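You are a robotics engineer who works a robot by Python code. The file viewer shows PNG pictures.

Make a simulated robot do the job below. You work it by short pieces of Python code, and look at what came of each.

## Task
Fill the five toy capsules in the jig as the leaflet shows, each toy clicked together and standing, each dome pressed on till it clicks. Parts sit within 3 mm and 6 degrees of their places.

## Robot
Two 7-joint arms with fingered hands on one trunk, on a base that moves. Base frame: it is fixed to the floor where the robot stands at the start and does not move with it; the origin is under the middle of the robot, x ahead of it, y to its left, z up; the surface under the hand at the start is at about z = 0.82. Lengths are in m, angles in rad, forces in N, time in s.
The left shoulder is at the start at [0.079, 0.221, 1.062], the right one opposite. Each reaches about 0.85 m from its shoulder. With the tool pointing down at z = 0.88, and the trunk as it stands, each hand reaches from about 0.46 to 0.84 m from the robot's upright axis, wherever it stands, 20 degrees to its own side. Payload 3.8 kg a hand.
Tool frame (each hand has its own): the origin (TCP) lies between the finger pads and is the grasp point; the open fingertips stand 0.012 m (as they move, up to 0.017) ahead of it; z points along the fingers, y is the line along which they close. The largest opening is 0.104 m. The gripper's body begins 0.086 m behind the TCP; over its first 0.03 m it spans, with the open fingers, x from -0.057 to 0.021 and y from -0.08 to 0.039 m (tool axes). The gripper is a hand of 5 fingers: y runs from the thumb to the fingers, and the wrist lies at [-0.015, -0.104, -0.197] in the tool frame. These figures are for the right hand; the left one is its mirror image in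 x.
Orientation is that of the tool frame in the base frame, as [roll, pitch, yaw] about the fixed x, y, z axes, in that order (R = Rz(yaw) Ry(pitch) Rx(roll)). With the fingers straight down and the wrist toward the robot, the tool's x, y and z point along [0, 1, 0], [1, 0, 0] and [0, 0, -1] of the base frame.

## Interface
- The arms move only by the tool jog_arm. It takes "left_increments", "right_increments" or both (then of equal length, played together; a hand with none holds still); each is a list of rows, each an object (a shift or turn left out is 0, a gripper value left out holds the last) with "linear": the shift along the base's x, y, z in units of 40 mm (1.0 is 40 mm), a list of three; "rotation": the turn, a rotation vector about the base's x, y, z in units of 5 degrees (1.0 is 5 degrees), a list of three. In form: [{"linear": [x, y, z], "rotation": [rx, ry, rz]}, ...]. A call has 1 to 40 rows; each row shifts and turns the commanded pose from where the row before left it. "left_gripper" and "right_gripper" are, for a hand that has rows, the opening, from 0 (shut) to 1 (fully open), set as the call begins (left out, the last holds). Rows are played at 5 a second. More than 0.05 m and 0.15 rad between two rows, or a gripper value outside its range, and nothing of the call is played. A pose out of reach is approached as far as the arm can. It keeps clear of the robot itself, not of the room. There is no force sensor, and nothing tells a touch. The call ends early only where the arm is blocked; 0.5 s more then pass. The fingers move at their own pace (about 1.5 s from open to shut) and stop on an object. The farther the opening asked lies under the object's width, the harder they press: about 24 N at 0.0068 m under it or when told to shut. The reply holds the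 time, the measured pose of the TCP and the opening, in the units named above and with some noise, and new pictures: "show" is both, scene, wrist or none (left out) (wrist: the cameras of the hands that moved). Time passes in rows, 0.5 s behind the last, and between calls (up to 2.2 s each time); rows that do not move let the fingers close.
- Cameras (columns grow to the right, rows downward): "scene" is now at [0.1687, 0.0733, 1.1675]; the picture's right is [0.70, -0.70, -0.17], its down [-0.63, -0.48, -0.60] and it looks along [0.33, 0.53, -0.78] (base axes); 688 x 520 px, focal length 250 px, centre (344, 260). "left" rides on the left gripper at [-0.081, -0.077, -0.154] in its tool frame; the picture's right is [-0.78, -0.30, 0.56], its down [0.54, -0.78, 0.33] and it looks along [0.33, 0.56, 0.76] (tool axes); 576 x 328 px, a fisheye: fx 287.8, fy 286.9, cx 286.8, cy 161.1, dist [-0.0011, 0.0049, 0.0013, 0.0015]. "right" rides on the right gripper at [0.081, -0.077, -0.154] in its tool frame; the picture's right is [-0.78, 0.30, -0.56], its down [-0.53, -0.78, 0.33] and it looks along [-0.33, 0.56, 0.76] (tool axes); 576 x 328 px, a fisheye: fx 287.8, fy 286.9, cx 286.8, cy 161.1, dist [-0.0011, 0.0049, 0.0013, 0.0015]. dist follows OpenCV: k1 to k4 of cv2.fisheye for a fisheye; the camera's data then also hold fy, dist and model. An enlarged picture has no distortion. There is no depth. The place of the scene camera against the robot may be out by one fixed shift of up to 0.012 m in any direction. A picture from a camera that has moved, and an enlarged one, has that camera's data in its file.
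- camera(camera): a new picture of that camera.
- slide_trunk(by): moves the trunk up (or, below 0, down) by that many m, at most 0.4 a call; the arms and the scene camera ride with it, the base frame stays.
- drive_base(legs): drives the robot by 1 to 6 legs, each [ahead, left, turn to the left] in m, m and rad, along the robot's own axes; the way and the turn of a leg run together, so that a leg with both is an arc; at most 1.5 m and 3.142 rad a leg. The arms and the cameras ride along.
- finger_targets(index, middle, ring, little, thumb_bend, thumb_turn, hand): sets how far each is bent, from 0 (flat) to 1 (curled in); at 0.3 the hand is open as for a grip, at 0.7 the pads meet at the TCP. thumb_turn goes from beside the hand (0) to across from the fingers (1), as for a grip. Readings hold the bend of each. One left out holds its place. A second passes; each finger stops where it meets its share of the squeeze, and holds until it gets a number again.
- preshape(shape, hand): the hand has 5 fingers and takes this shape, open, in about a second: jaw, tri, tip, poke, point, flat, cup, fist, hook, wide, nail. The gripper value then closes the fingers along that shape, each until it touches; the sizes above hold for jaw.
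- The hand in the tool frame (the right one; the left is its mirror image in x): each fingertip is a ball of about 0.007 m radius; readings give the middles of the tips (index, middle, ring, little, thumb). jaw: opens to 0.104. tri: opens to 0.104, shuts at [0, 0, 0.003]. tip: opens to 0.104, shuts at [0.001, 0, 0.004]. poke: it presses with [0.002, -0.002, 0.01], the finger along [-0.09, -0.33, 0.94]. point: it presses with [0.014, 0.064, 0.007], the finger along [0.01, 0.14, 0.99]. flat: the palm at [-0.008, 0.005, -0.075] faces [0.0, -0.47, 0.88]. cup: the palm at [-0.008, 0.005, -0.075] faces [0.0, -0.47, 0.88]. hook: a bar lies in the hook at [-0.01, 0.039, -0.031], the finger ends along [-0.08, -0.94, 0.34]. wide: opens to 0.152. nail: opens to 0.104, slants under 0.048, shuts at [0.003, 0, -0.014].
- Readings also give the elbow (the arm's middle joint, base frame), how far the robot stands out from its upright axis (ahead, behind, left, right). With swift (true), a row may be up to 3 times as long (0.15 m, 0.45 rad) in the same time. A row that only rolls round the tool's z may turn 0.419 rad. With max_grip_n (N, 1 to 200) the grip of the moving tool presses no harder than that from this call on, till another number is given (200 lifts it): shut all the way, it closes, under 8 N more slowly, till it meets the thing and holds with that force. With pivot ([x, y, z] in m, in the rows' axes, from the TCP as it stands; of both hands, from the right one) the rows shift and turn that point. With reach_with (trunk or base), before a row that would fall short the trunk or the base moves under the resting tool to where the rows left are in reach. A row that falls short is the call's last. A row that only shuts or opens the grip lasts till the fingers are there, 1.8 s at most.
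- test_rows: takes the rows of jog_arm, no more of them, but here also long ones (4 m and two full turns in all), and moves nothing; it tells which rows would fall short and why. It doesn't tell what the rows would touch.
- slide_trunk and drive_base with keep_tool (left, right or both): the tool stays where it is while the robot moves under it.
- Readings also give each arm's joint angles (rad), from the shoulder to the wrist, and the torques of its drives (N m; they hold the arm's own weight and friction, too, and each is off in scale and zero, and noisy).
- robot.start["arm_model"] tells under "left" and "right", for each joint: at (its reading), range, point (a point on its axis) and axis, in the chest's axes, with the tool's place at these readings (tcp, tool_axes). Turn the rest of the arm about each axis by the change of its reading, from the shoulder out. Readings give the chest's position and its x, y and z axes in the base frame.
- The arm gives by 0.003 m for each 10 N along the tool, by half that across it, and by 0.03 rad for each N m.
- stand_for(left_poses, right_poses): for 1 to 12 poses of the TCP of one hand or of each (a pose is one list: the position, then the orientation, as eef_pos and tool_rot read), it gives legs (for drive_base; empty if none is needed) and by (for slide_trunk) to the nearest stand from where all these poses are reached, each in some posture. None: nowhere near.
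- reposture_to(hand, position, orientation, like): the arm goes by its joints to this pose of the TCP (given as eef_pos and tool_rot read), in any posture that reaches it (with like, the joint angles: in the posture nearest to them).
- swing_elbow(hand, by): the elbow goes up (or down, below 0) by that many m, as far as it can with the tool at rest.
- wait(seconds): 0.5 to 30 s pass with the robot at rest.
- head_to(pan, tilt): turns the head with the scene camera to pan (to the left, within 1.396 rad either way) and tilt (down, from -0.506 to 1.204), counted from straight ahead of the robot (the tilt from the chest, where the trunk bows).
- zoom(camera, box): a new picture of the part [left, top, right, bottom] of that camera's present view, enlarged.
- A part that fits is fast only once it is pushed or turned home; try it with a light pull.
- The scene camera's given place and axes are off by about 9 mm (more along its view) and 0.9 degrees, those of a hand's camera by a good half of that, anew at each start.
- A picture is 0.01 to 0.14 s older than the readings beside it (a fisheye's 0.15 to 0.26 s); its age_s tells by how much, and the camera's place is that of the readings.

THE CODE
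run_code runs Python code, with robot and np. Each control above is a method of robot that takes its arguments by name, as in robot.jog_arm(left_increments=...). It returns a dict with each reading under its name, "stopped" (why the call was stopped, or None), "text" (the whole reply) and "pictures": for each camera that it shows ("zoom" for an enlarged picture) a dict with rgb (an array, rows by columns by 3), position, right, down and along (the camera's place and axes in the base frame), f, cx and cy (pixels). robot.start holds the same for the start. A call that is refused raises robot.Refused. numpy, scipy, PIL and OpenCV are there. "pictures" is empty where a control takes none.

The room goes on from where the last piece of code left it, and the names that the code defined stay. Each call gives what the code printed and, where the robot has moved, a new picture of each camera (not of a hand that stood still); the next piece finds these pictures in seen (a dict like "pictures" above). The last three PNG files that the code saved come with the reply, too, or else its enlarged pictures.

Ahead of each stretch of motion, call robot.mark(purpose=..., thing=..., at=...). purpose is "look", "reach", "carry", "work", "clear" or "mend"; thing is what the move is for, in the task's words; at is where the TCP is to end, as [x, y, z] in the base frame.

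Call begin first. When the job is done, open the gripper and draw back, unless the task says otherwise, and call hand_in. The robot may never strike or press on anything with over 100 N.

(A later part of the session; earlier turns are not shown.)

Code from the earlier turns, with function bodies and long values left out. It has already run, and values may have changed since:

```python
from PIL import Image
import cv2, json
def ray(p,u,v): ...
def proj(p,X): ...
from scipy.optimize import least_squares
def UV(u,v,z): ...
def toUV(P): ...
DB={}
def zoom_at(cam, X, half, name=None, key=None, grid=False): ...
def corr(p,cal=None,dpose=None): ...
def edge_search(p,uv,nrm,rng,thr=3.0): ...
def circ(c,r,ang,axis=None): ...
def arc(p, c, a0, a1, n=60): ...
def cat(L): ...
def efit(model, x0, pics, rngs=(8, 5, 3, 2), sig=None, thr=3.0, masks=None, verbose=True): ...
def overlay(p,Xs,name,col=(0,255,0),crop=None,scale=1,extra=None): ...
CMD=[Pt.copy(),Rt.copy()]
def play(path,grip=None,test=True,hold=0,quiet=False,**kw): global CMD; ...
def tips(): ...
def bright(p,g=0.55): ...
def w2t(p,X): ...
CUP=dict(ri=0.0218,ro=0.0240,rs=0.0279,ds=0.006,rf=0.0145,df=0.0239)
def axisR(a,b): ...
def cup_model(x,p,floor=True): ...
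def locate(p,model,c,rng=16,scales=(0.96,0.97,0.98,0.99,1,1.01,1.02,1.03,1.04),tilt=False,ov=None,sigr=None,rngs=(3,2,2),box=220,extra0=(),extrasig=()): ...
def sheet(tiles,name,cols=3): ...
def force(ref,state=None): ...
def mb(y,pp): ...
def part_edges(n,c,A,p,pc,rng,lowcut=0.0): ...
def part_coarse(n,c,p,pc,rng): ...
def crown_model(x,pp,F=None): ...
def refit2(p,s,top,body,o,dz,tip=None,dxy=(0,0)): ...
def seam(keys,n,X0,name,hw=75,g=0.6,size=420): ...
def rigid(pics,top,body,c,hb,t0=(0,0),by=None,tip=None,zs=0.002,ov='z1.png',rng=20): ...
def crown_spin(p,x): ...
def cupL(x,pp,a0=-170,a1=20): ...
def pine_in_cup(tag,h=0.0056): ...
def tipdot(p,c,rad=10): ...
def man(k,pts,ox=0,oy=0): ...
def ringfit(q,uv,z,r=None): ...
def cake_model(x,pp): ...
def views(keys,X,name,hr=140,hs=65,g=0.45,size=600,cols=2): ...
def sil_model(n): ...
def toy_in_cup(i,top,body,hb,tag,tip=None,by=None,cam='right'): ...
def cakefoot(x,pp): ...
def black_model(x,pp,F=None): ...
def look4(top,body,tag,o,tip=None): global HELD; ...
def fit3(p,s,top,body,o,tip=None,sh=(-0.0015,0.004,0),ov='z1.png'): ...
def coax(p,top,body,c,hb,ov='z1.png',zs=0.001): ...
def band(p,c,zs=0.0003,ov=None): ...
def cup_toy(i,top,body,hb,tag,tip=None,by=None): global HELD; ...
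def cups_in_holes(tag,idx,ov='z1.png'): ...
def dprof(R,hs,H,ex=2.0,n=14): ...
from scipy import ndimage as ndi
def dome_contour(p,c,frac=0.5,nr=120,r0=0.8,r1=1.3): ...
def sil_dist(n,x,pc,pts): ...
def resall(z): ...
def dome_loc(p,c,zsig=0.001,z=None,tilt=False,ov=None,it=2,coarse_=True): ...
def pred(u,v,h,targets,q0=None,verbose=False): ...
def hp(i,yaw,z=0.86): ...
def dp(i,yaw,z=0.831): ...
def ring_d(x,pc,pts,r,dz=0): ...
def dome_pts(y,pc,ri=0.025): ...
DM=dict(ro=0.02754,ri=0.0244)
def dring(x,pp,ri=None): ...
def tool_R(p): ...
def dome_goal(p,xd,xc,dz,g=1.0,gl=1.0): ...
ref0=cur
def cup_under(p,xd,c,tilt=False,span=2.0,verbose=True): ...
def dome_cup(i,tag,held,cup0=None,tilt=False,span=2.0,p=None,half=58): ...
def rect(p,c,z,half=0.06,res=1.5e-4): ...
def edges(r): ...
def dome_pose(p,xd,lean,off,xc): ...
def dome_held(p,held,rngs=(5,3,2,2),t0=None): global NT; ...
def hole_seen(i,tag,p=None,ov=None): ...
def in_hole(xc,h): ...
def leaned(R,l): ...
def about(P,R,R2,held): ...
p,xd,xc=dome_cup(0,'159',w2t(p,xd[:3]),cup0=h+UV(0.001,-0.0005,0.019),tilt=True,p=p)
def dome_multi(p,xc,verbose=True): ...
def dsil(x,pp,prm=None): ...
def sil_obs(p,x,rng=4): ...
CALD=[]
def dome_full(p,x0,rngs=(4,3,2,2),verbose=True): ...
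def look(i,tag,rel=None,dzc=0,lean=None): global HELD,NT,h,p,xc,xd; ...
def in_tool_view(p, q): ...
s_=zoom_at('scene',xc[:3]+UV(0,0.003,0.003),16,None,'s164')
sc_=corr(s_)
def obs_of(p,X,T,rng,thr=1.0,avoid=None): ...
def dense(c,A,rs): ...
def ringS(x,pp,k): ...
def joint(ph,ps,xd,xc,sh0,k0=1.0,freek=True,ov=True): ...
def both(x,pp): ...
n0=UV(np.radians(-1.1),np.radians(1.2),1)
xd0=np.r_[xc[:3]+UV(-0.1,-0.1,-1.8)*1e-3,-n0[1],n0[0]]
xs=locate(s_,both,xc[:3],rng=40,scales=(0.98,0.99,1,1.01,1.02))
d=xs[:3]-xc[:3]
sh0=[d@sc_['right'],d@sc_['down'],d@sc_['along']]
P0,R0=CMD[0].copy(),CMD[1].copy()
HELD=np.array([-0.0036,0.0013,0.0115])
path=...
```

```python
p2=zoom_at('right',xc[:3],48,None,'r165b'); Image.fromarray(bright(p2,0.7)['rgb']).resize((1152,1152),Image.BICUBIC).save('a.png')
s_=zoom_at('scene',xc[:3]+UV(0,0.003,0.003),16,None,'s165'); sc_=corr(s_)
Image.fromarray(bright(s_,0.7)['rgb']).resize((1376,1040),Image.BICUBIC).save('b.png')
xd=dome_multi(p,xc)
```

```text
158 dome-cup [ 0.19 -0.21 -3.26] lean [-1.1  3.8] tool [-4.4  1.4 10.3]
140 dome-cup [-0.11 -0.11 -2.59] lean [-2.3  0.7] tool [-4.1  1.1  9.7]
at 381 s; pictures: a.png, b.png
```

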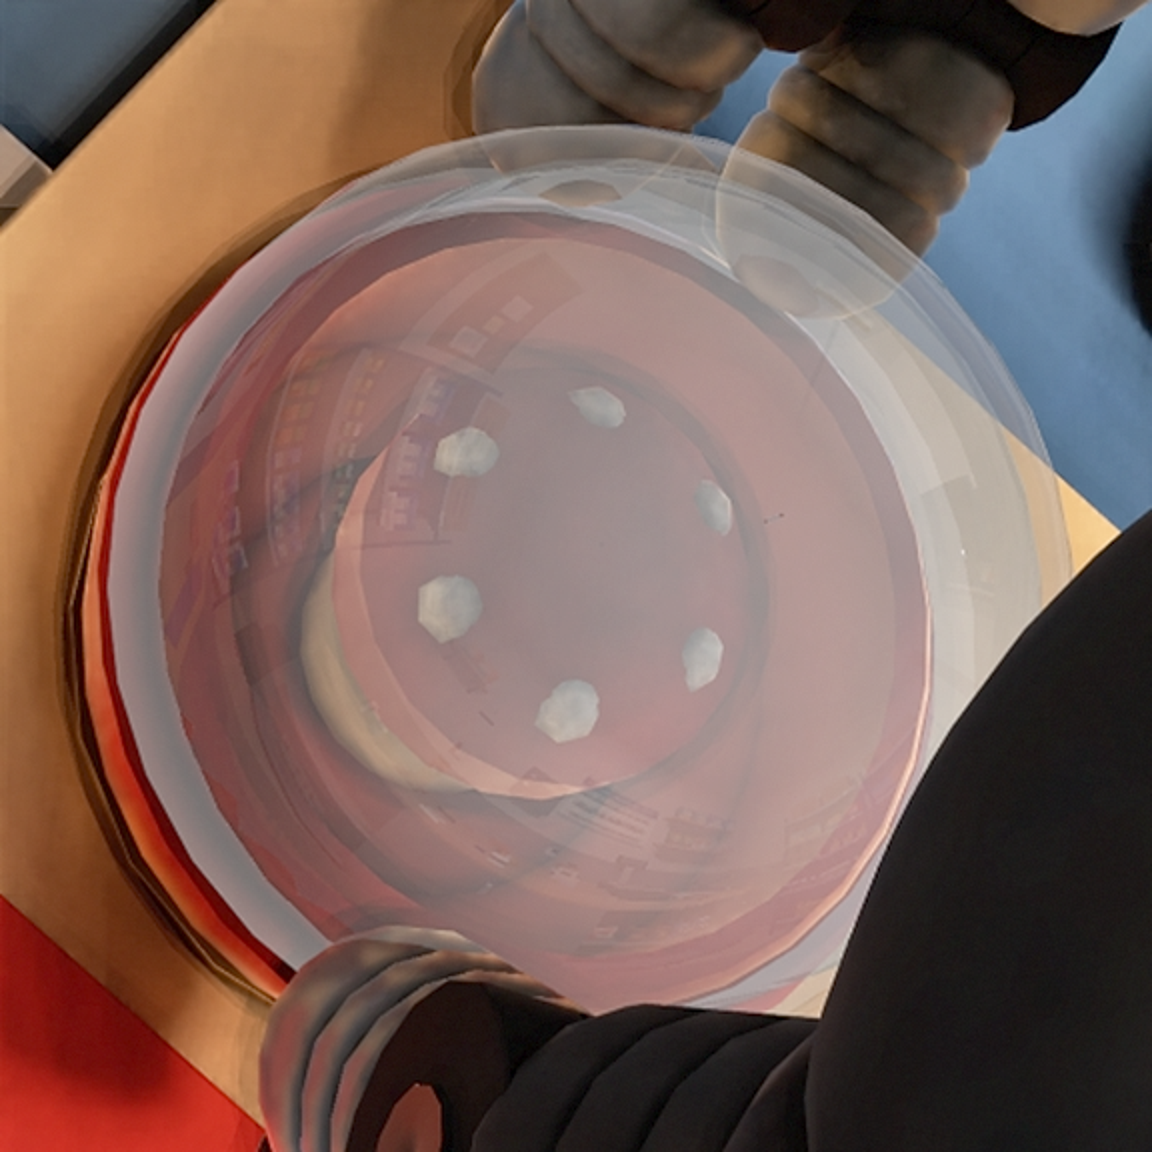

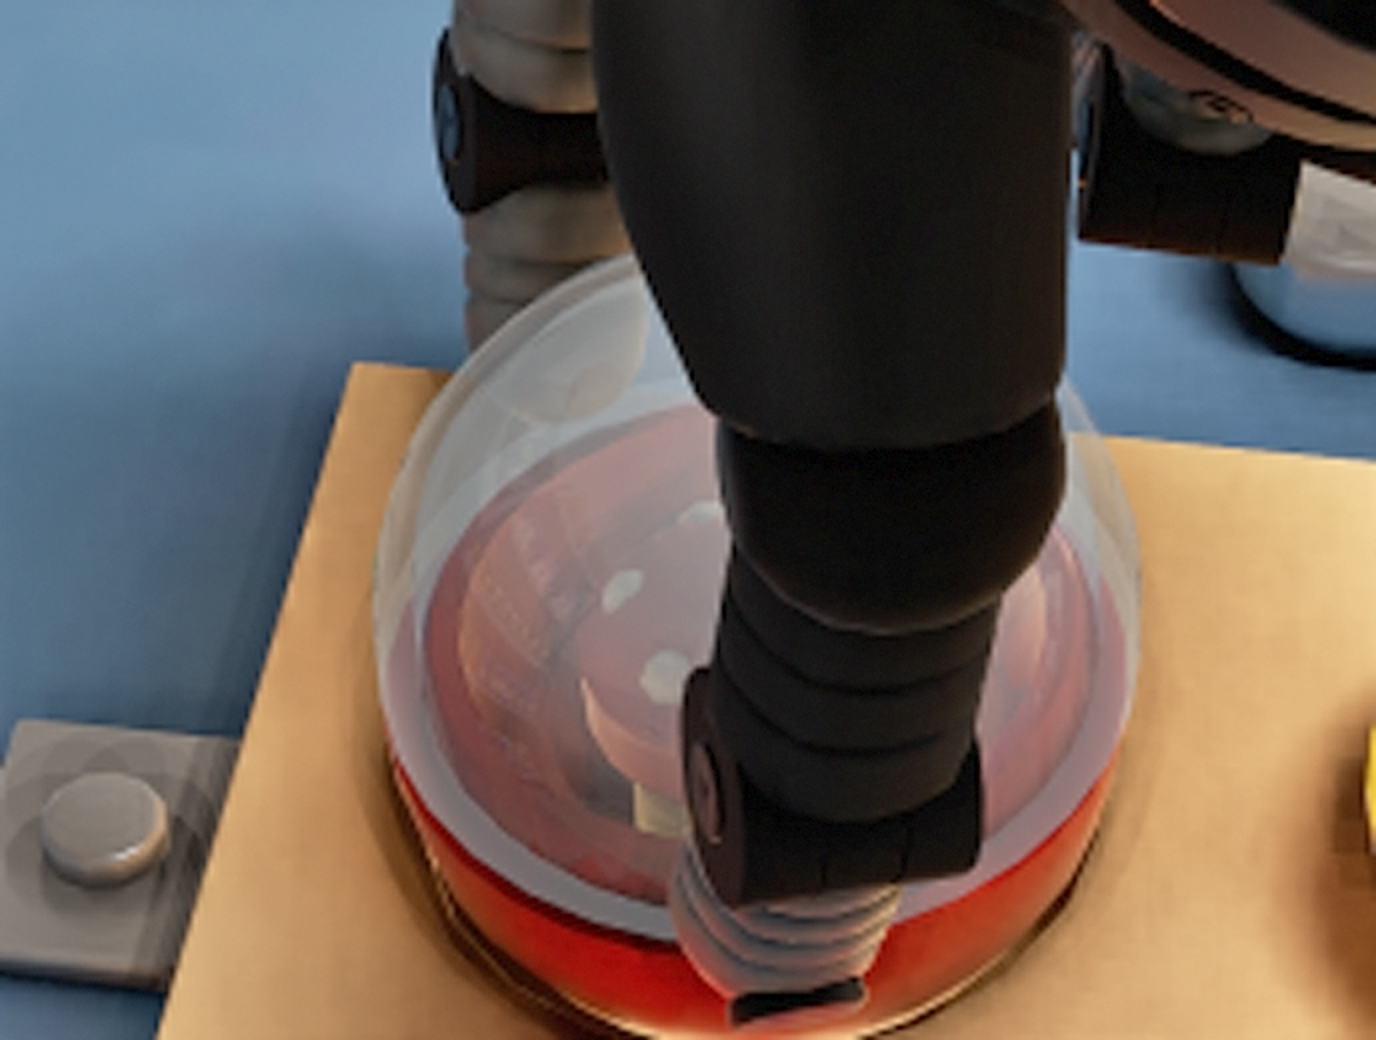

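```python
def scene_check(ph,ps,xd,xc,name=None):
    pcs=corr(ps); o=corr(ph)['position']
    def cm(s,pp):
        c=xc[:3]+s[:3]; A=axisR(*xc[3:5]); n=A[:,2]
        return cat([circ(c,CUP['ri'],np.r_[arc(pp,c,-150,-55,25),arc(pp,c,55,110,14)],A),circ(c-n*CUP['ds'],CUP['rs'],np.r_[arc(pp,c,-60,-15,14),arc(pp,c,20,60,14)],A)])
    def dm(s,pp):
        c=xd[:3]+s[:3]; A=axisR(*xd[3:5])
        return cat([circ(c,DM['ro'],np.r_[arc(pp,c,-85,-15,25),arc(pp,c,20,85,25)],A),circ(c,DM['ri'],np.r_[arc(pp,c,-85,-15,25),arc(pp,c,20,85,25)],A)])
    res={}
    for nm,md in (('cup',cm),('dome',dm)):
        best=[]
        for a in np.arange(-4,-0.9,0.5):
            for b in np.arange(-2,2.1,0.5):
                s0=(a*pcs['right']+b*pcs['down']+1.2*pcs['along'])*1e-3
                f=lambda y,pp:md(s0+y[0]*pcs['right']+y[1]*pcs['down'],pp)
                y=efit(f,[0,0],[ps],rngs=(3,2),thr=1.0,verbose=False)
                e=np.concatenate([((proj(pcs,f(y,pcs)[0])-mm)*n).sum(1)[ok] for mm,n,ok in efit.obs]); best.append(((np.abs(e)<0.7).sum(),a+y[0]*1e3,b+y[1]*1e3))
        best.sort(reverse=True); res[nm]=np.array(best[0][1:]); print(nm,np.round(best[0],2),[np.round(b,2) for b in best if np.hypot(b[1]-best[0][1],b[2]-best[0][2])>0.3][:1])
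    r=(xd[:3]-o)/np.linalg.norm(xd[:3]-o); J=np.array([r@pcs['right'],r@pcs['down']]); d=res['dome']-res['cup']; t=d@J/(J@J)
    print('dome-cup in scene',d.round(2),'ray dir',J.round(2),'t along the hand ray mm',round(t,2),'left over',(d-t*J).round(2),'-> dome-cup',(toUV(xd[:3]+r*t*1e-3-xc[:3])*1e3).round(2))
    if name:
        S=lambda v:(v[0]*pcs['right']+v[1]*pcs['down']+1.2*pcs['along'])*1e-3
        overlay(bright(ps,0.7),dm(S(res['dome']),pcs)[0],name,scale=2,extra=[(cm(S(res['cup']),pcs)[0],(0,255,255))])
scene_check(p,s_,xd,xc,'a.png')
pp=DB['r164']; xc4=cup_under(pp,np.r_[UV(0.3413,0.539,0.8533),0,0],UV(0.3414,0.5392,0.8551),True,span=0.5); n0=UV(np.radians(-1.3),np.radians(1.3),1)
xd4=efit(dring,np.r_[xc4[:3]+UV(-0.1,-0.1,-1.8)*1e-3,-n0[1],n0[0]],[pp],rngs=(2,2),thr=1.0); print((toUV(xd4[:3]-xc4[:3])*1e3).round(2))
scene_check(pp,DB['s164'],xd4,xc4,'b.png')
```

```text
cup [41.   -2.41 -0.11] [array([40.  , -2.  , -0.91])]
dome [47.   -1.55  1.03] [array([47.  , -1.63,  0.22])]
dome-cup in scene [0.86 1.14] ray dir [0.19 0.32] t along the hand ray mm 3.82 left over [ 0.15 -0.09] -> dome-cup [ 1.73 -0.8  -6.71]
cup in 121/180 uv [0.3414 0.5392 0.8551] tool [-3.44  1.25  9.74] lean [ 0.  -0.1]
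fit n 233 med 0.53 in1px 0.82
[ 0.3  -0.38 -2.56]
cup [56.   -2.71 -0.53] [array([34.  , -2.08, -2.33])]
dome [58.   -2.11 -0.35] [array([53.  , -2.99,  1.17])]
dome-cup in scene [0.59 0.18] ray dir [0.26 0.27] t along the hand ray mm 1.44 left over [ 0.21 -0.21] -> dome-cup [ 0.95 -0.71 -3.8 ]
at 381 s; pictures: a.png, b.png
```

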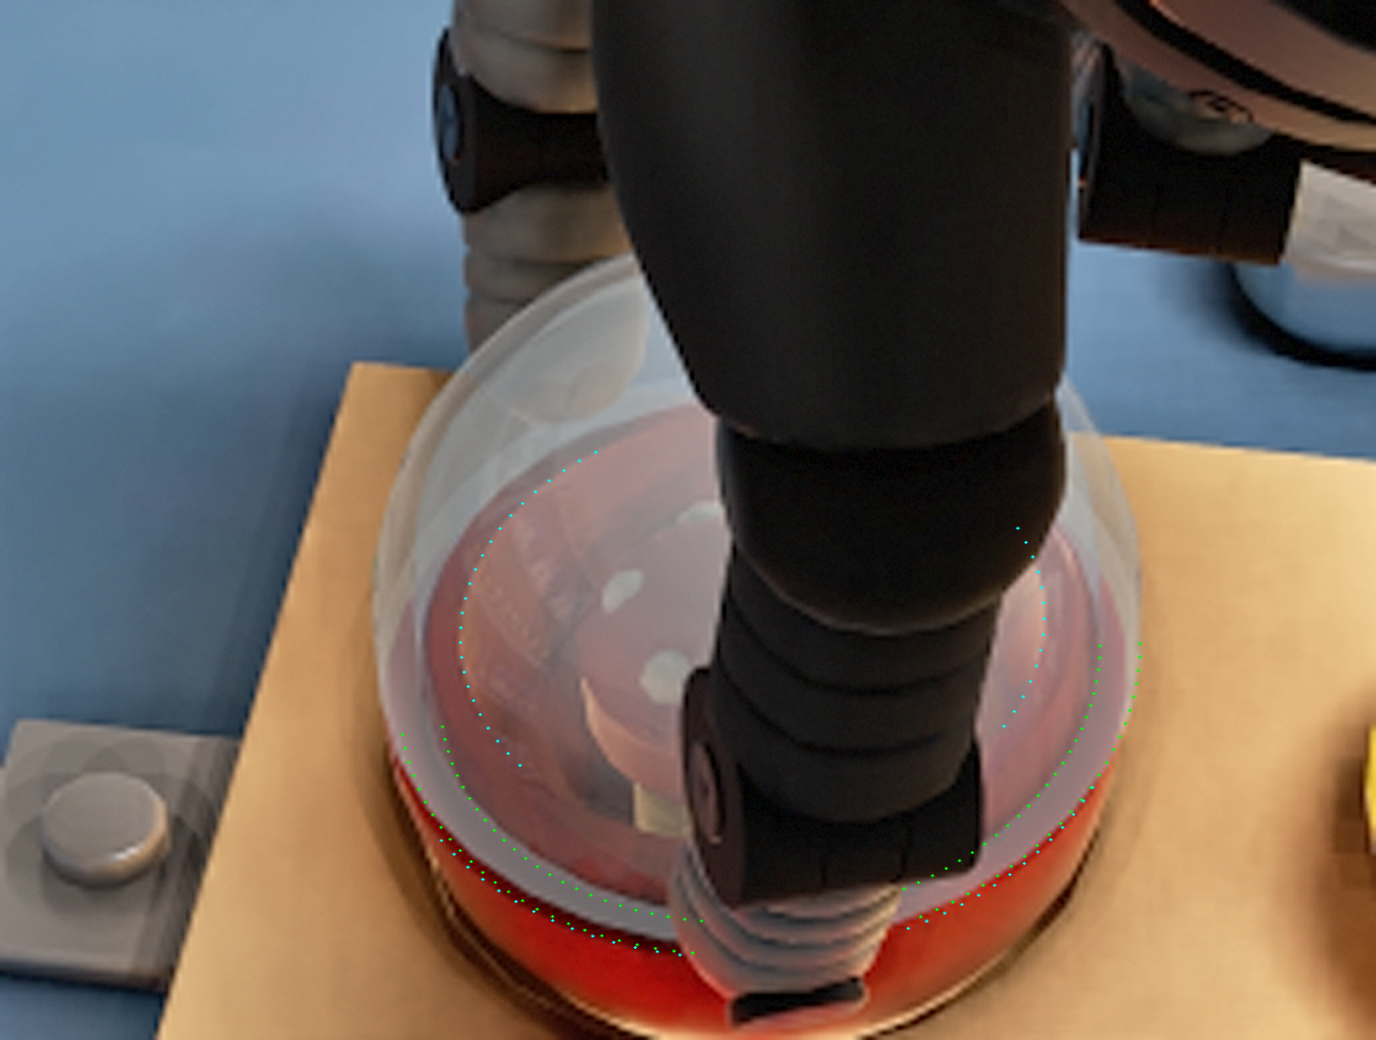

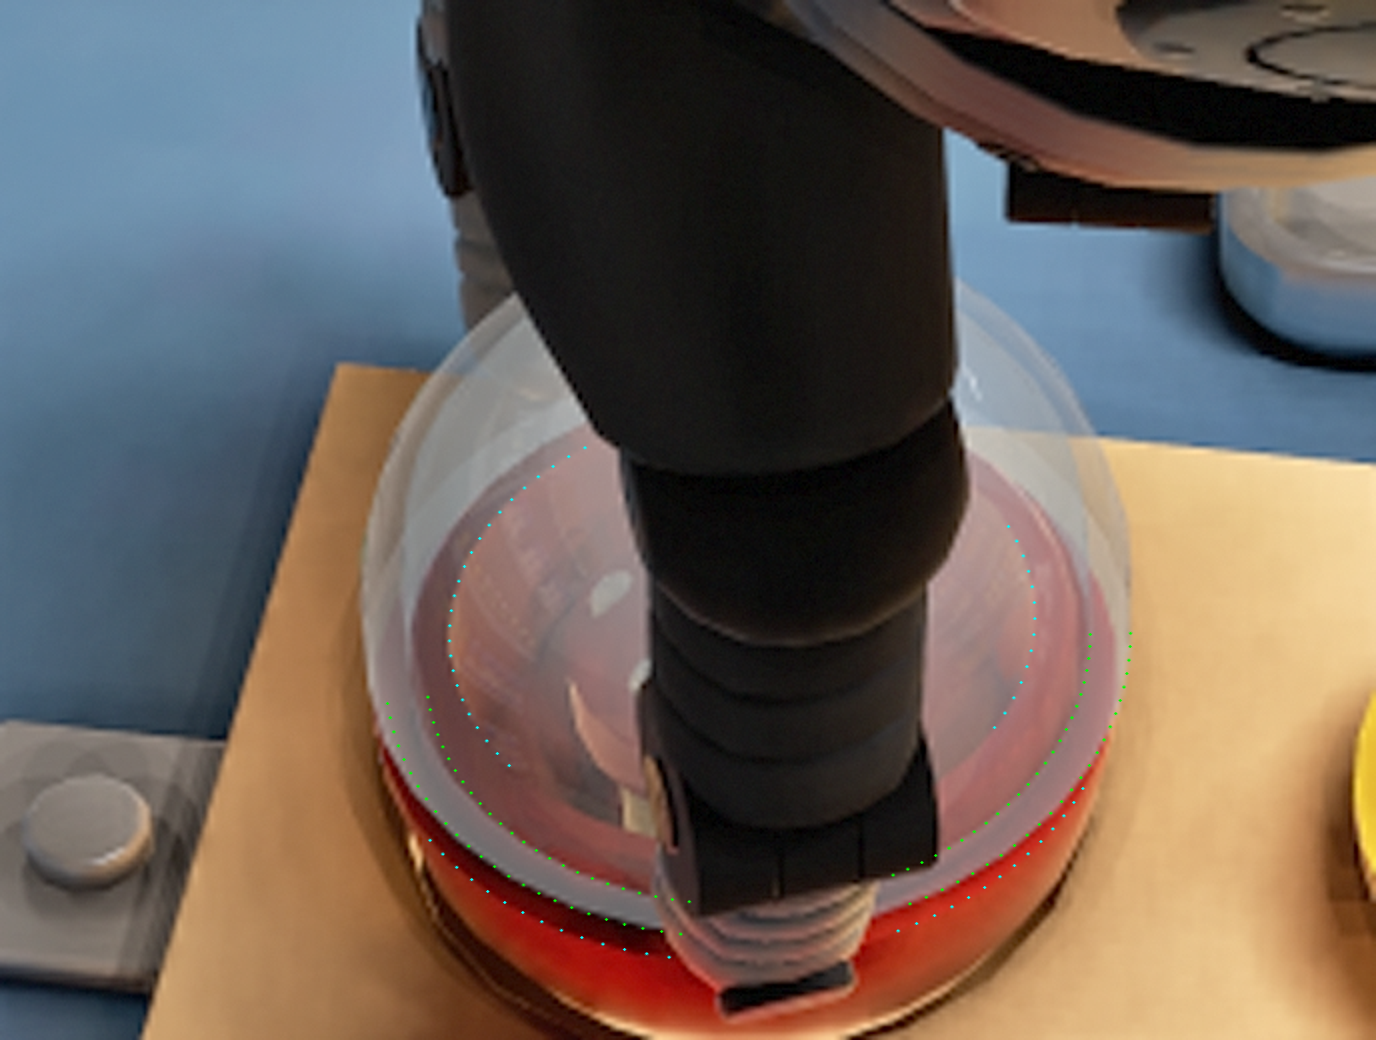

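```python
def free_circle(ps,c,A,r,arcs,s0,rngs=(3,2,2),fixr=False):
    pcs=corr(ps); ang=np.concatenate([arc(pcs,c,a,b,n) for a,b,n in arcs]); best=[]
    f=lambda y,pp:circ(c+y[0]*pcs['right']+y[1]*pcs['down']+0.0012*pcs['along'],y[2],ang,A)
    for da in (-0.3,0,0.3):
        for db in (-0.3,0,0.3):
            for dr in (0,0.3):
                y=efit(f,np.array([s0[0]+da,s0[1]+db,r*1e3+dr])*1e-3,[ps],rngs=rngs,thr=1.0,verbose=False)
                e=np.concatenate([((proj(pcs,f(y,pcs)[0])-mm)*n).sum(1)[ok] for mm,n,ok in efit.obs]); best.append(((np.abs(e)<0.6).sum(),y))
    best.sort(key=lambda b:-b[0]); k,y=best[0]; print('in %d/%d'%(k,len(ang)),'shift',(y[:2]*1e3).round(2),'r %.2f (model %.2f)'%(y[2]*1e3,r*1e3)); return f(y,pcs)[0]
for ps,a,b,nm in ((DB['s164'],xd4,xc4,'a.png'),(s_,xd,xc,'b.png')):
    Ad,Ac=axisR(*a[3:5]),axisR(*b[3:5])
    X1=free_circle(ps,a[:3],Ad,DM['ro'],[(-80,-18,30),(20,75,30)],(-2.5,-0.4))
    X2=free_circle(ps,a[:3],Ad,DM['ri'],[(-95,-18,30),(25,95,30)],(-2.5,-0.4))
    X3=free_circle(ps,b[:3],Ac,CUP['ri'],[(-150,-55,30),(55,110,20)],(-2.6,-0.4))
    X4=free_circle(ps,b[:3],Ac,CUP['ro'],[(-155,-105,30),(95,125,20)],(-2.6,-0.4))
    overlay(bright(ps,0.7),np.vstack([X1,X2]),nm,scale=2,extra=[(np.vstack([X3,X4]),(0,255,255))])
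```

```text
in 39/60 shift [-2.45 -0.45] r 27.99 (model 27.54)
in 38/60 shift [-2.17 -0.74] r 24.89 (model 24.56)
in 41/50 shift [-2.7  -0.57] r 21.55 (model 21.52)
in 46/50 shift [-2.76 -0.31] r 23.87 (model 23.69)
in 29/60 shift [-2.09 -0.71] r 27.43 (model 27.54)
in 28/60 shift [-2.57 -0.57] r 24.61 (model 24.56)
in 40/50 shift [-2.37 -0.14] r 21.59 (model 21.52)
in 41/50 shift [-2.5   0.32] r 24.00 (model 23.69)
at 381 s; pictures: a.png, b.png
```

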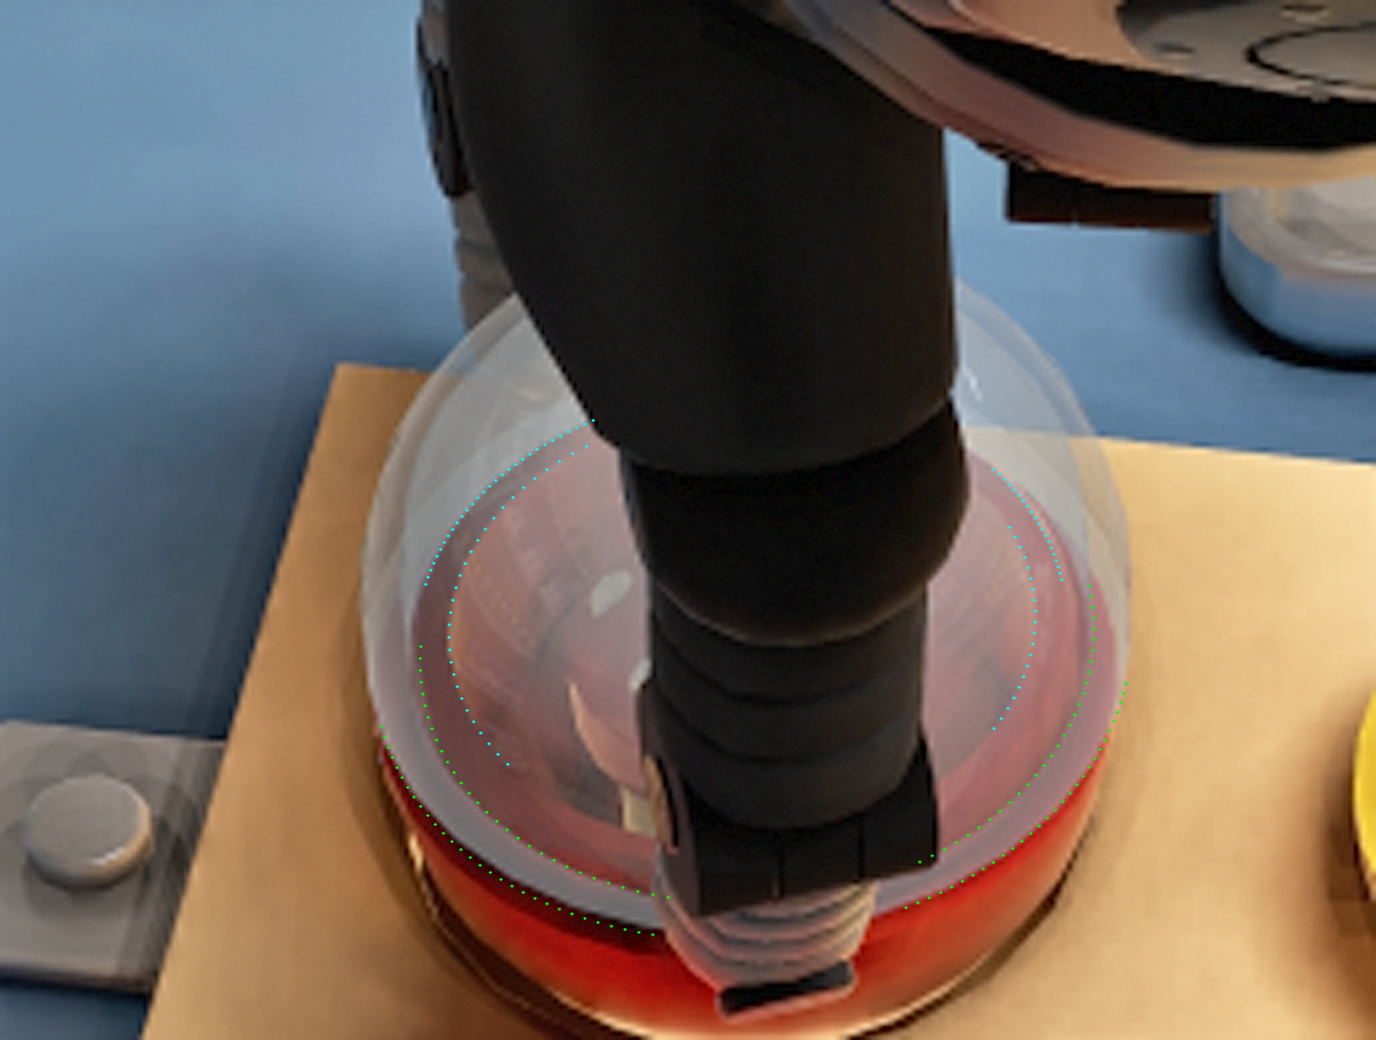

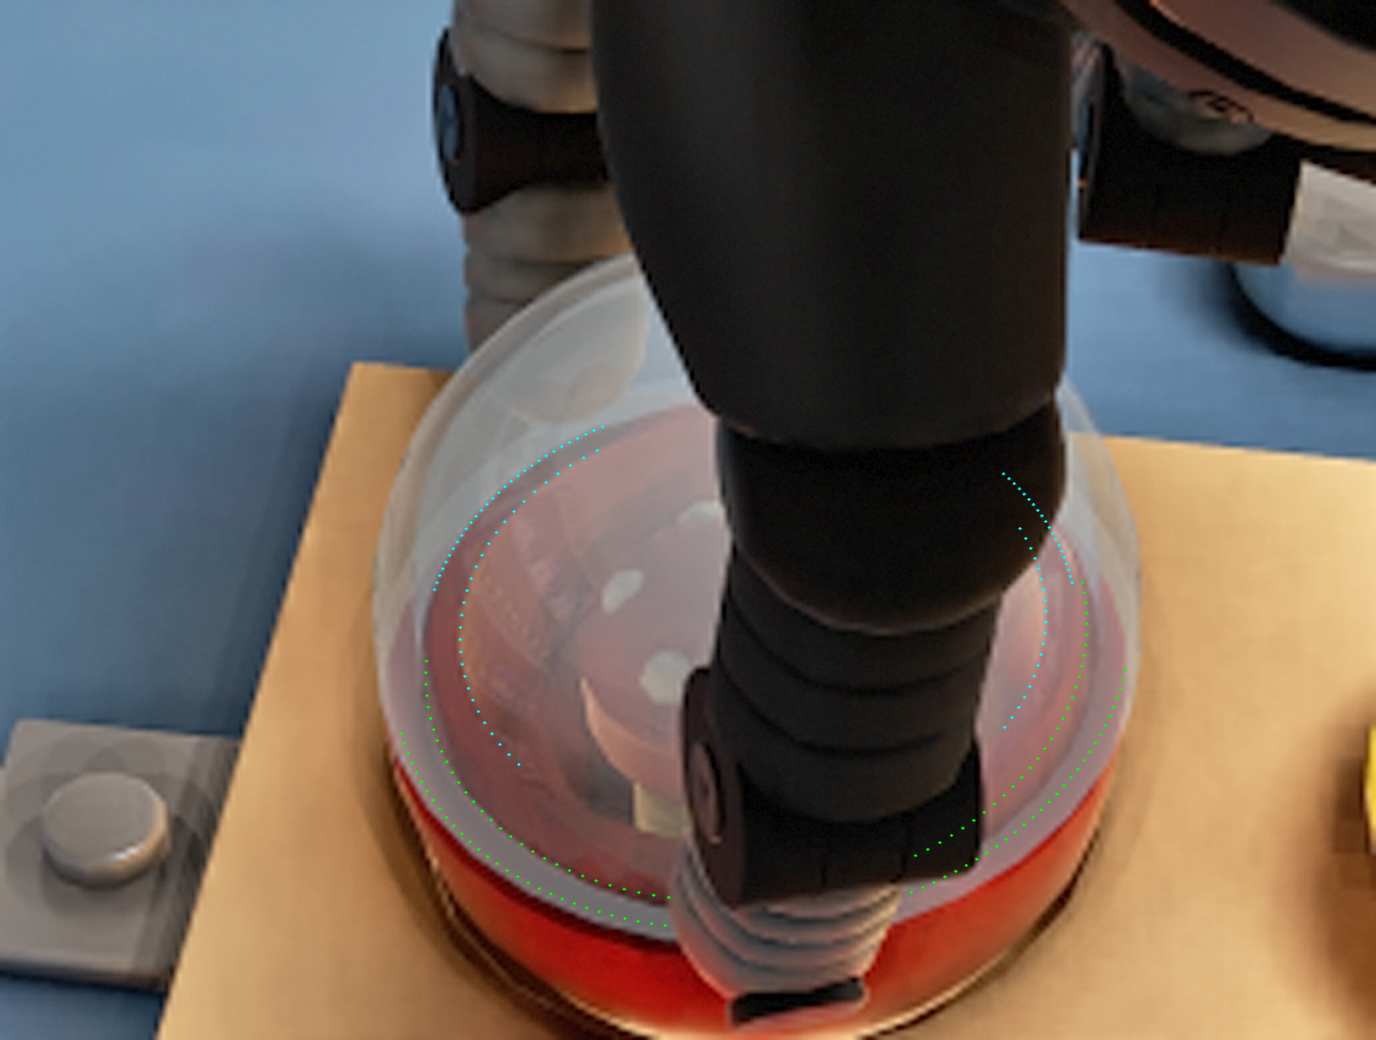

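```python
def near_ring(x,pp,arcs):
    c=np.array(x[:3]); A=axisR(*x[3:5]); k=x[5] if len(x)>5 else 1; ang=np.concatenate([arc(pp,c,a,b,n) for a,b,n in arcs])
    return cat([circ(c,DM['ro']*k,ang,A),circ(c,DM['ri']*k,ang,A)])
def two_cam(ph,ps,xc,sh,k=1.0,show=None,AH=[(-100,25,40)],AS=[(-85,-15,20),(20,85,20)],starts=None):
    pch,pcs=corr(ph),corr(ps); S=np.r_[(sh[0]*pcs['right']+sh[1]*pcs['down']+1.2*pcs['along'])*1e-3,0,0]
    def md(x,pp): return near_ring(np.r_[x,k],pp,AH) if pp['cam']=='right' else near_ring(np.r_[x+S,k],pp,AS)
    best=[]
    for dz in (-2,-3.5,-5):
        for lu,lv in starts or [(0,0),(-.04,0),(.04,0),(0,.04),(0,-.04),(.04,-.04),(-.04,.04)]:
            n0=UV(lu,lv,1); x=efit(md,np.r_[xc[:3]+[0,0,dz*1e-3],-n0[1],n0[0]],[ph,ps],rngs=(6,4,3,2),thr=1.0,verbose=False)
            e=[((proj(pc,md(x,pc)[0])-mm)*n).sum(1)[ok] for pc,(mm,n,ok) in zip((pch,pcs),efit.obs)]; best.append((sum((np.abs(a)<0.7).sum() for a in e),[(np.abs(a)<0.7).sum() for a in e],x))
    best.sort(key=lambda b:-b[0]); last=None
    for n,nn,x in best[:1]+[b for b in best if abs(b[2][2]-best[0][2][2])>0.0005][:1]:
        print('k',k,nn,'dome-cup',(toUV(x[:3]-xc[:3])*1e3).round(2),'lean',np.degrees(toUV(axisR(*x[3:5])[:,2])[:2]).round(1),'tool',(w2t(ph,x[:3])*1e3).round(1))
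    x=best[0][2]
    if show:
        overlay(bright(ps,0.7),near_ring(np.r_[x+S,k],pcs,[(0,357,120)])[0],'a.png',scale=2); overlay(bright(ph,0.7),near_ring(np.r_[x,k],pch,[(0,357,120)])[0],'b.png',scale=2)
    return x
print('164'); 
for k in (1.0,1.012): two_cam(DB['r164'],DB['s164'],xc4,(-2.72,-0.5),k)
print('165')
for k in (1.012,1.0): x2=two_cam(p,s_,xc,(-2.4,-0.1),k,show=True)
```

```text
164
k 1.0 [np.int64(61), np.int64(48)] dome-cup [-0.05 -0.21 -3.23] lean [ 1.  -1.6] tool [-3.9  1.2 12.9]
k 1.0 [np.int64(68), np.int64(39)] dome-cup [-0.16 -0.25 -2.27] lean [-0.   0.1] tool [-3.8  1.  12. ]
k 1.012 [np.int64(67), np.int64(53)] dome-cup [ 0.06 -0.59 -2.7 ] lean [0.7 0. ] tool [-4.3  1.1 12.4]
k 1.012 [np.int64(68), np.int64(41)] dome-cup [ 0.07 -0.63 -2.05] lean [0.  1.8] tool [-4.3  1.1 11.7]
165
k 1.012 [np.int64(56), np.int64(52)] dome-cup [ 0.24 -0.5  -4.24] lean [0.5 0.3] tool [-4.9  1.4 11.2]
k 1.012 [np.int64(59), np.int64(45)] dome-cup [ 1.16 -0.56 -5.52] lean [-1.2  2.8] tool [-5.5  2.3 12.4]
k 1.0 [np.int64(60), np.int64(48)] dome-cup [ 0.04 -0.16 -4.63] lean [ 0.8 -1.2] tool [-4.6  1.3 11.7]
k 1.0 [np.int64(57), np.int64(41)] dome-cup [-0.03 -0.09 -3.06] lean [-2.3 -0.5] tool [-4.2  1.2 10.2]
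at 381 s; pictures: a.png, b.png
```

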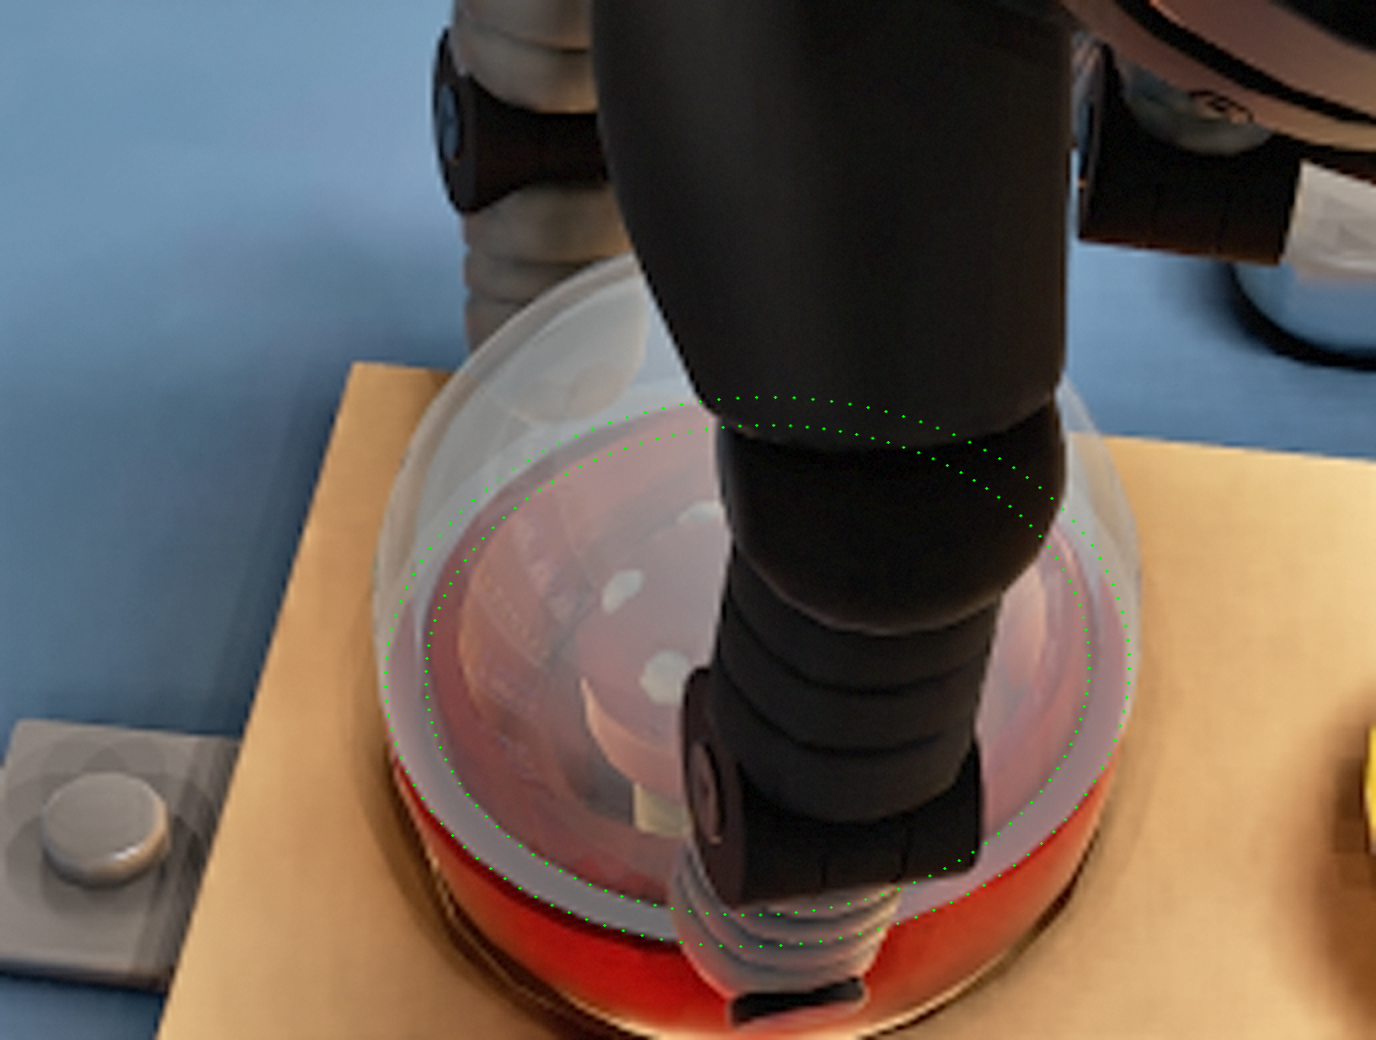

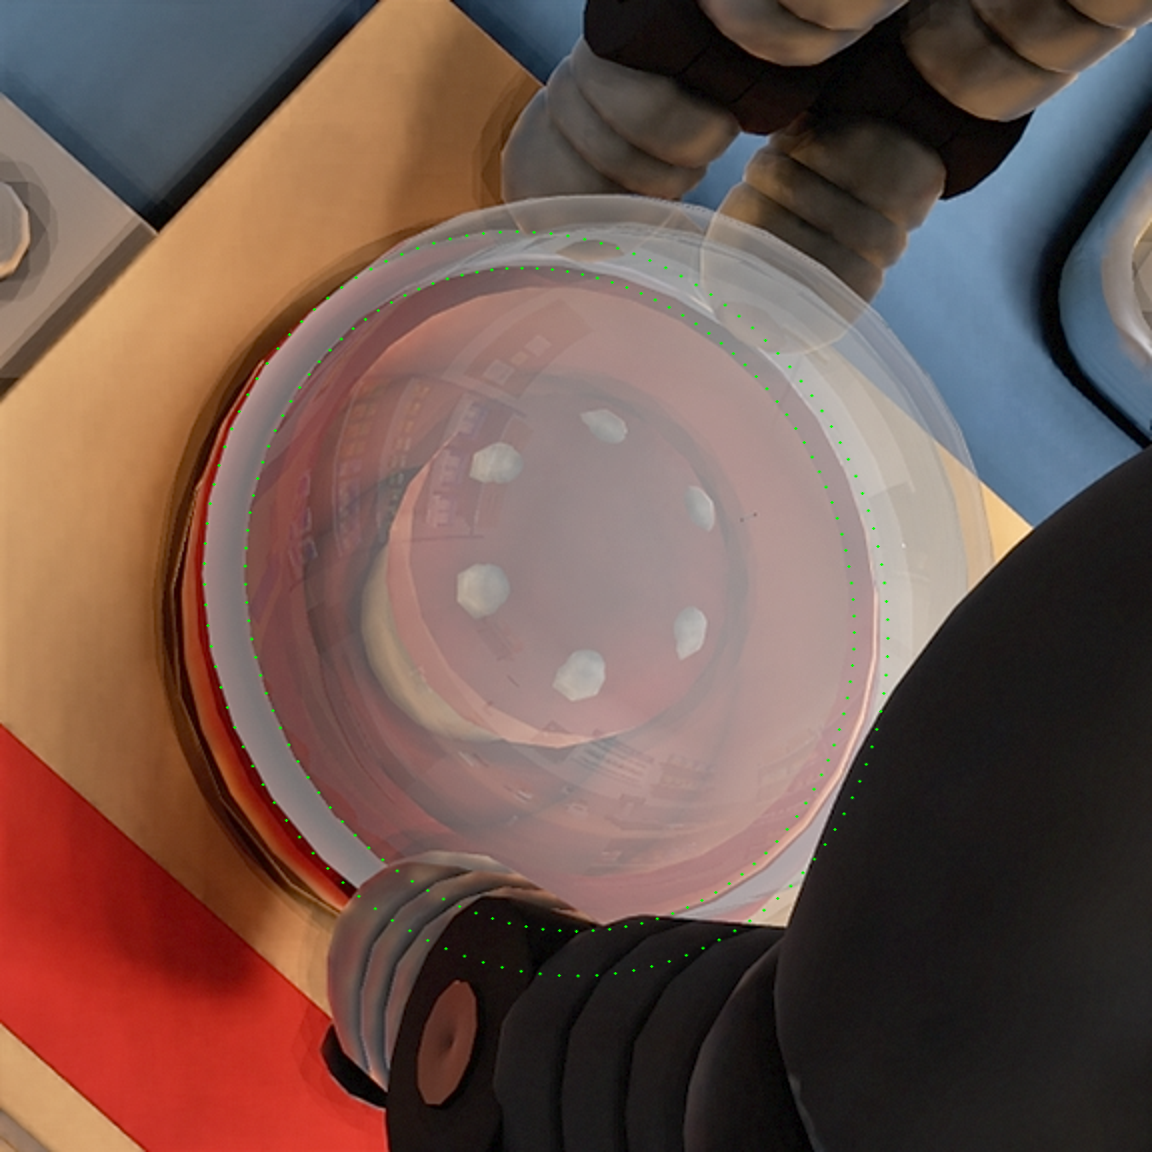

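```python
tl=[]
def crop_at(pp,X,b=30,s=6):
    u,v=proj(corr(pp),X)[0]; l,t=int(u-b),int(v-b); im=pp['rgb'][t:t+2*b,l:l+2*b].astype(float).mean(2); im=im-ndi.median_filter(im,9)
    im=np.clip(128+im*10,0,255).astype(np.uint8); im=cv2.cvtColor(cv2.resize(im,None,fx=s,fy=s,interpolation=cv2.INTER_CUBIC),cv2.COLOR_GRAY2RGB); return im,l,t
for pp,a in CALD:
    n=axisR(*a[3:5])[:,2]; im,l,t=crop_at(pp,a[:3]+n*0.032)
    for hh in (0.028,0.030,0.032,0.034,0.036):
        u,v=proj(corr(pp),a[:3]+n*hh)[0]; cv2.circle(im,(int((u-l)*6),int((v-t)*6)),2,(0,255,0),-1)
    tl.append(im)
sheet(tl,'a.png',3)
```

```text
at 381 s; pictures: a.png
```

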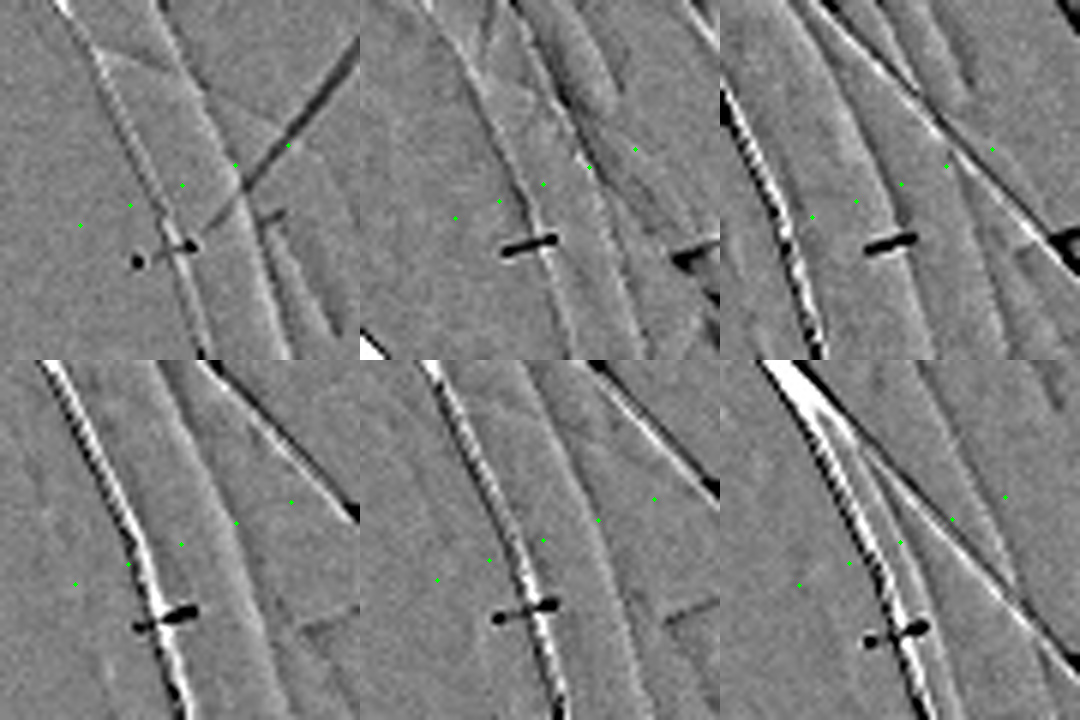

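```python
def find_mark(pp,X,b=45):
    u,v=proj(corr(pp),X)[0]; l,t=int(u-b),int(v-b); im=pp['rgb'][t:t+2*b,l:l+2*b].astype(float).mean(2)
    # thin dark, nearly horizontal: dark against rows above and below
    g=ndi.gaussian_filter(im,0.6); d=np.minimum(np.roll(g,3,0),np.roll(g,-3,0))-g; d=np.clip(d,-1,6)
    K=np.zeros((9,15)); cv2.line(K,(2,5),(12,3),1,1); r=ndi.correlate(d,K); r[:6]=0;r[-6:]=0;r[:,:8]=0;r[:,-8:]=0
    iy,ix=np.unravel_index(r.argmax(),r.shape); w=np.clip(d[iy-4:iy+5,ix-9:ix+10]-0.8,0,None); yy,xx=np.mgrid[iy-4:iy+5,ix-9:ix+10]
    return np.array([l+(w*xx).sum()/w.sum()+0.5,t+(w*yy).sum()/w.sum()+0.5]),r.max()
def dframe(pp,x):
    n=axisR(*x[3:5])[:,2]; ex=tool_R(pp)[:,0]; ex=ex-n*(ex@n); ex/=np.linalg.norm(ex); return np.c_[ex,np.cross(n,ex),n]
MK=[]
for pp,a in CALD:
    m,sc=find_mark(pp,a[:3]+axisR(*a[3:5])[:,2]*0.031,25); o,d=ray(corr(pp),*m); F=dframe(pp,a); ol,dl=F.T@(o-a[:3]),F.T@d; X=ol+dl*(0.0305-ol[2])/dl[2]; MK.append(X); print(m.round(1),round(sc),(X*1e3).round(2))
MK=np.median(MK,0)
def dome_mk(pp,xc,k=1.0,box=45,ovn=None,AH=[(-110,25,50)]):
    pc=corr(pp); m,sc=find_mark(pp,xc[:3]+[0,0,0.028],box); best=[]
    for dz in (-1.5,-3,-4.5):
        x=np.r_[xc[:3]+[0,0,dz*1e-3],0,0]
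        fm=lambda y:3*(proj(pc,y[:3]+dframe(pp,y)@MK*k)[0]-m)
        x[3:5]=least_squares(lambda t:fm(np.r_[x[:3],t]),[0,0]).x
        for rng in (7,4,3,2):
            mm,n,ok=obs_of(pp,*near_ring(np.r_[x,k],pc,AH),rng)
            f=lambda y:np.r_[((proj(pc,near_ring(np.r_[y,k],pc,AH)[0])-mm)*n).sum(1)[ok],fm(y)]
            x=least_squares(f,x,loss='soft_l1',f_scale=0.5,x_scale=[1e-3]*3+[.03]*2).x
        best.append(((np.abs(f(x)[:-2])<0.7).sum(),x))
    best.sort(key=lambda b:-b[0]); n,x=best[0]
    print('mark %d in %d'%(sc,n),'dome-cup',(toUV(x[:3]-xc[:3])*1e3).round(2),'lean',np.degrees(toUV(axisR(*x[3:5])[:,2])[:2]).round(1),'cup',np.degrees(toUV(axisR(*xc[3:5])[:,2])[:2]).round(1),'tool',(w2t(pp,x[:3])*1e3).round(1))
    if ovn: overlay(bright(pp,0.7),near_ring(np.r_[x,k],pc,[(0,357,120)])[0],ovn,scale=2,extra=[(np.array([x[:3]+dframe(pp,x)@MK*k]),(255,0,255))])
    return x
CUPS={'r151':(0.3399,0.5398,0.8562),'r155':(0.3432,0.5395,0.8557),'r156':(0.342,0.5405,0.8563),'r157':(0.3408,0.5414,0.8553),'r160':(0.3438,0.5398,0.8549),'r161':(0.3432,0.5388,0.8556),'r162':(0.3414,0.539,0.8554),'r163':(0.3443,0.5386,0.8545),'r164':(0.3414,0.5392,0.8551),'r165':(0.3417,0.5398,0.855)}
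for k_,c_ in CUPS.items():
    pp=DB[k_]; b=cup_under(pp,np.r_[UV(*c_)+[0,0,0.05],0,0],UV(*c_),True,span=0.3,verbose=False); print(k_,end=' '); dome_mk(pp,b,ovn={'r165':'a.png','r157':'b.png'}.get(k_))
```

```text
[398.6 243.3] 31 [-0.93  0.87 30.5 ]
[427.2 235. ] 52 [-0.95  0.94 30.5 ]
[407.4 245.7] 54 [-1.04  0.84 30.5 ]
[410.3 245.1] 51 [-1.09  0.89 30.5 ]
[407.8 249.9] 44 [-0.96  0.87 30.5 ]
[404.1 255.6] 42 [-1.43  1.13 30.5 ]
r151 mark 49 in 68 dome-cup [ 1.11 -0.38 -1.84] lean [ 2.3 -0.8] cup [-3.1 -0.8] tool [-2.1  1.  11.9]
r155 mark 37 in 90 dome-cup [-0.54  0.23 -2.16] lean [-0.   0.6] cup [2.4 0.6] tool [-1.8  0.8 11.9]
r156 mark 39 in 96 dome-cup [-0.25  0.2  -2.63] lean [-1.   0.8] cup [1.8 0.4] tool [-2.5  1.  11.6]
r157 mark 44 in 85 dome-cup [ 0.25  0.09 -4.14] lean [-2.3  0.9] cup [0.8 0.4] tool [-3.6  1.8 12.9]
r160 mark 42 in 89 dome-cup [ 0.44  0.07 -3.82] lean [-2.7  0.6] cup [ 0.  -0.2] tool [-2.8  1.8 14.2]
r161 mark 41 in 70 dome-cup [ 1.18 -0.34 -6.45] lean [-1.5 -1.4] cup [0.5 0.2] tool [-4.7  2.3 14.8]
r162 mark 37 in 81 dome-cup [ 0.06 -0.17 -1.66] lean [ 1.1 -1.9] cup [-0.1 -0.3] tool [-3.2  1.3 13.7]
r163 mark 51 in 83 dome-cup [ 0.01 -0.14 -1.94] lean [ 0.5 -0.8] cup [ 0.  -0.3] tool [-3.2  1.1 12.5]
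r164 mark 45 in 79 dome-cup [ 0.44 -0.35 -3.73] lean [-0.4 -1.2] cup [ 0.1 -0.1] tool [-4.2  1.6 13.4]
r165 mark 34 in 64 dome-cup [ 1.44 -0.2  -8.17] lean [-0.6 -2.8] cup [0.7 0.2] tool [-5.7  2.7 15. ]
at 381 s; pictures: b.png, a.png
```

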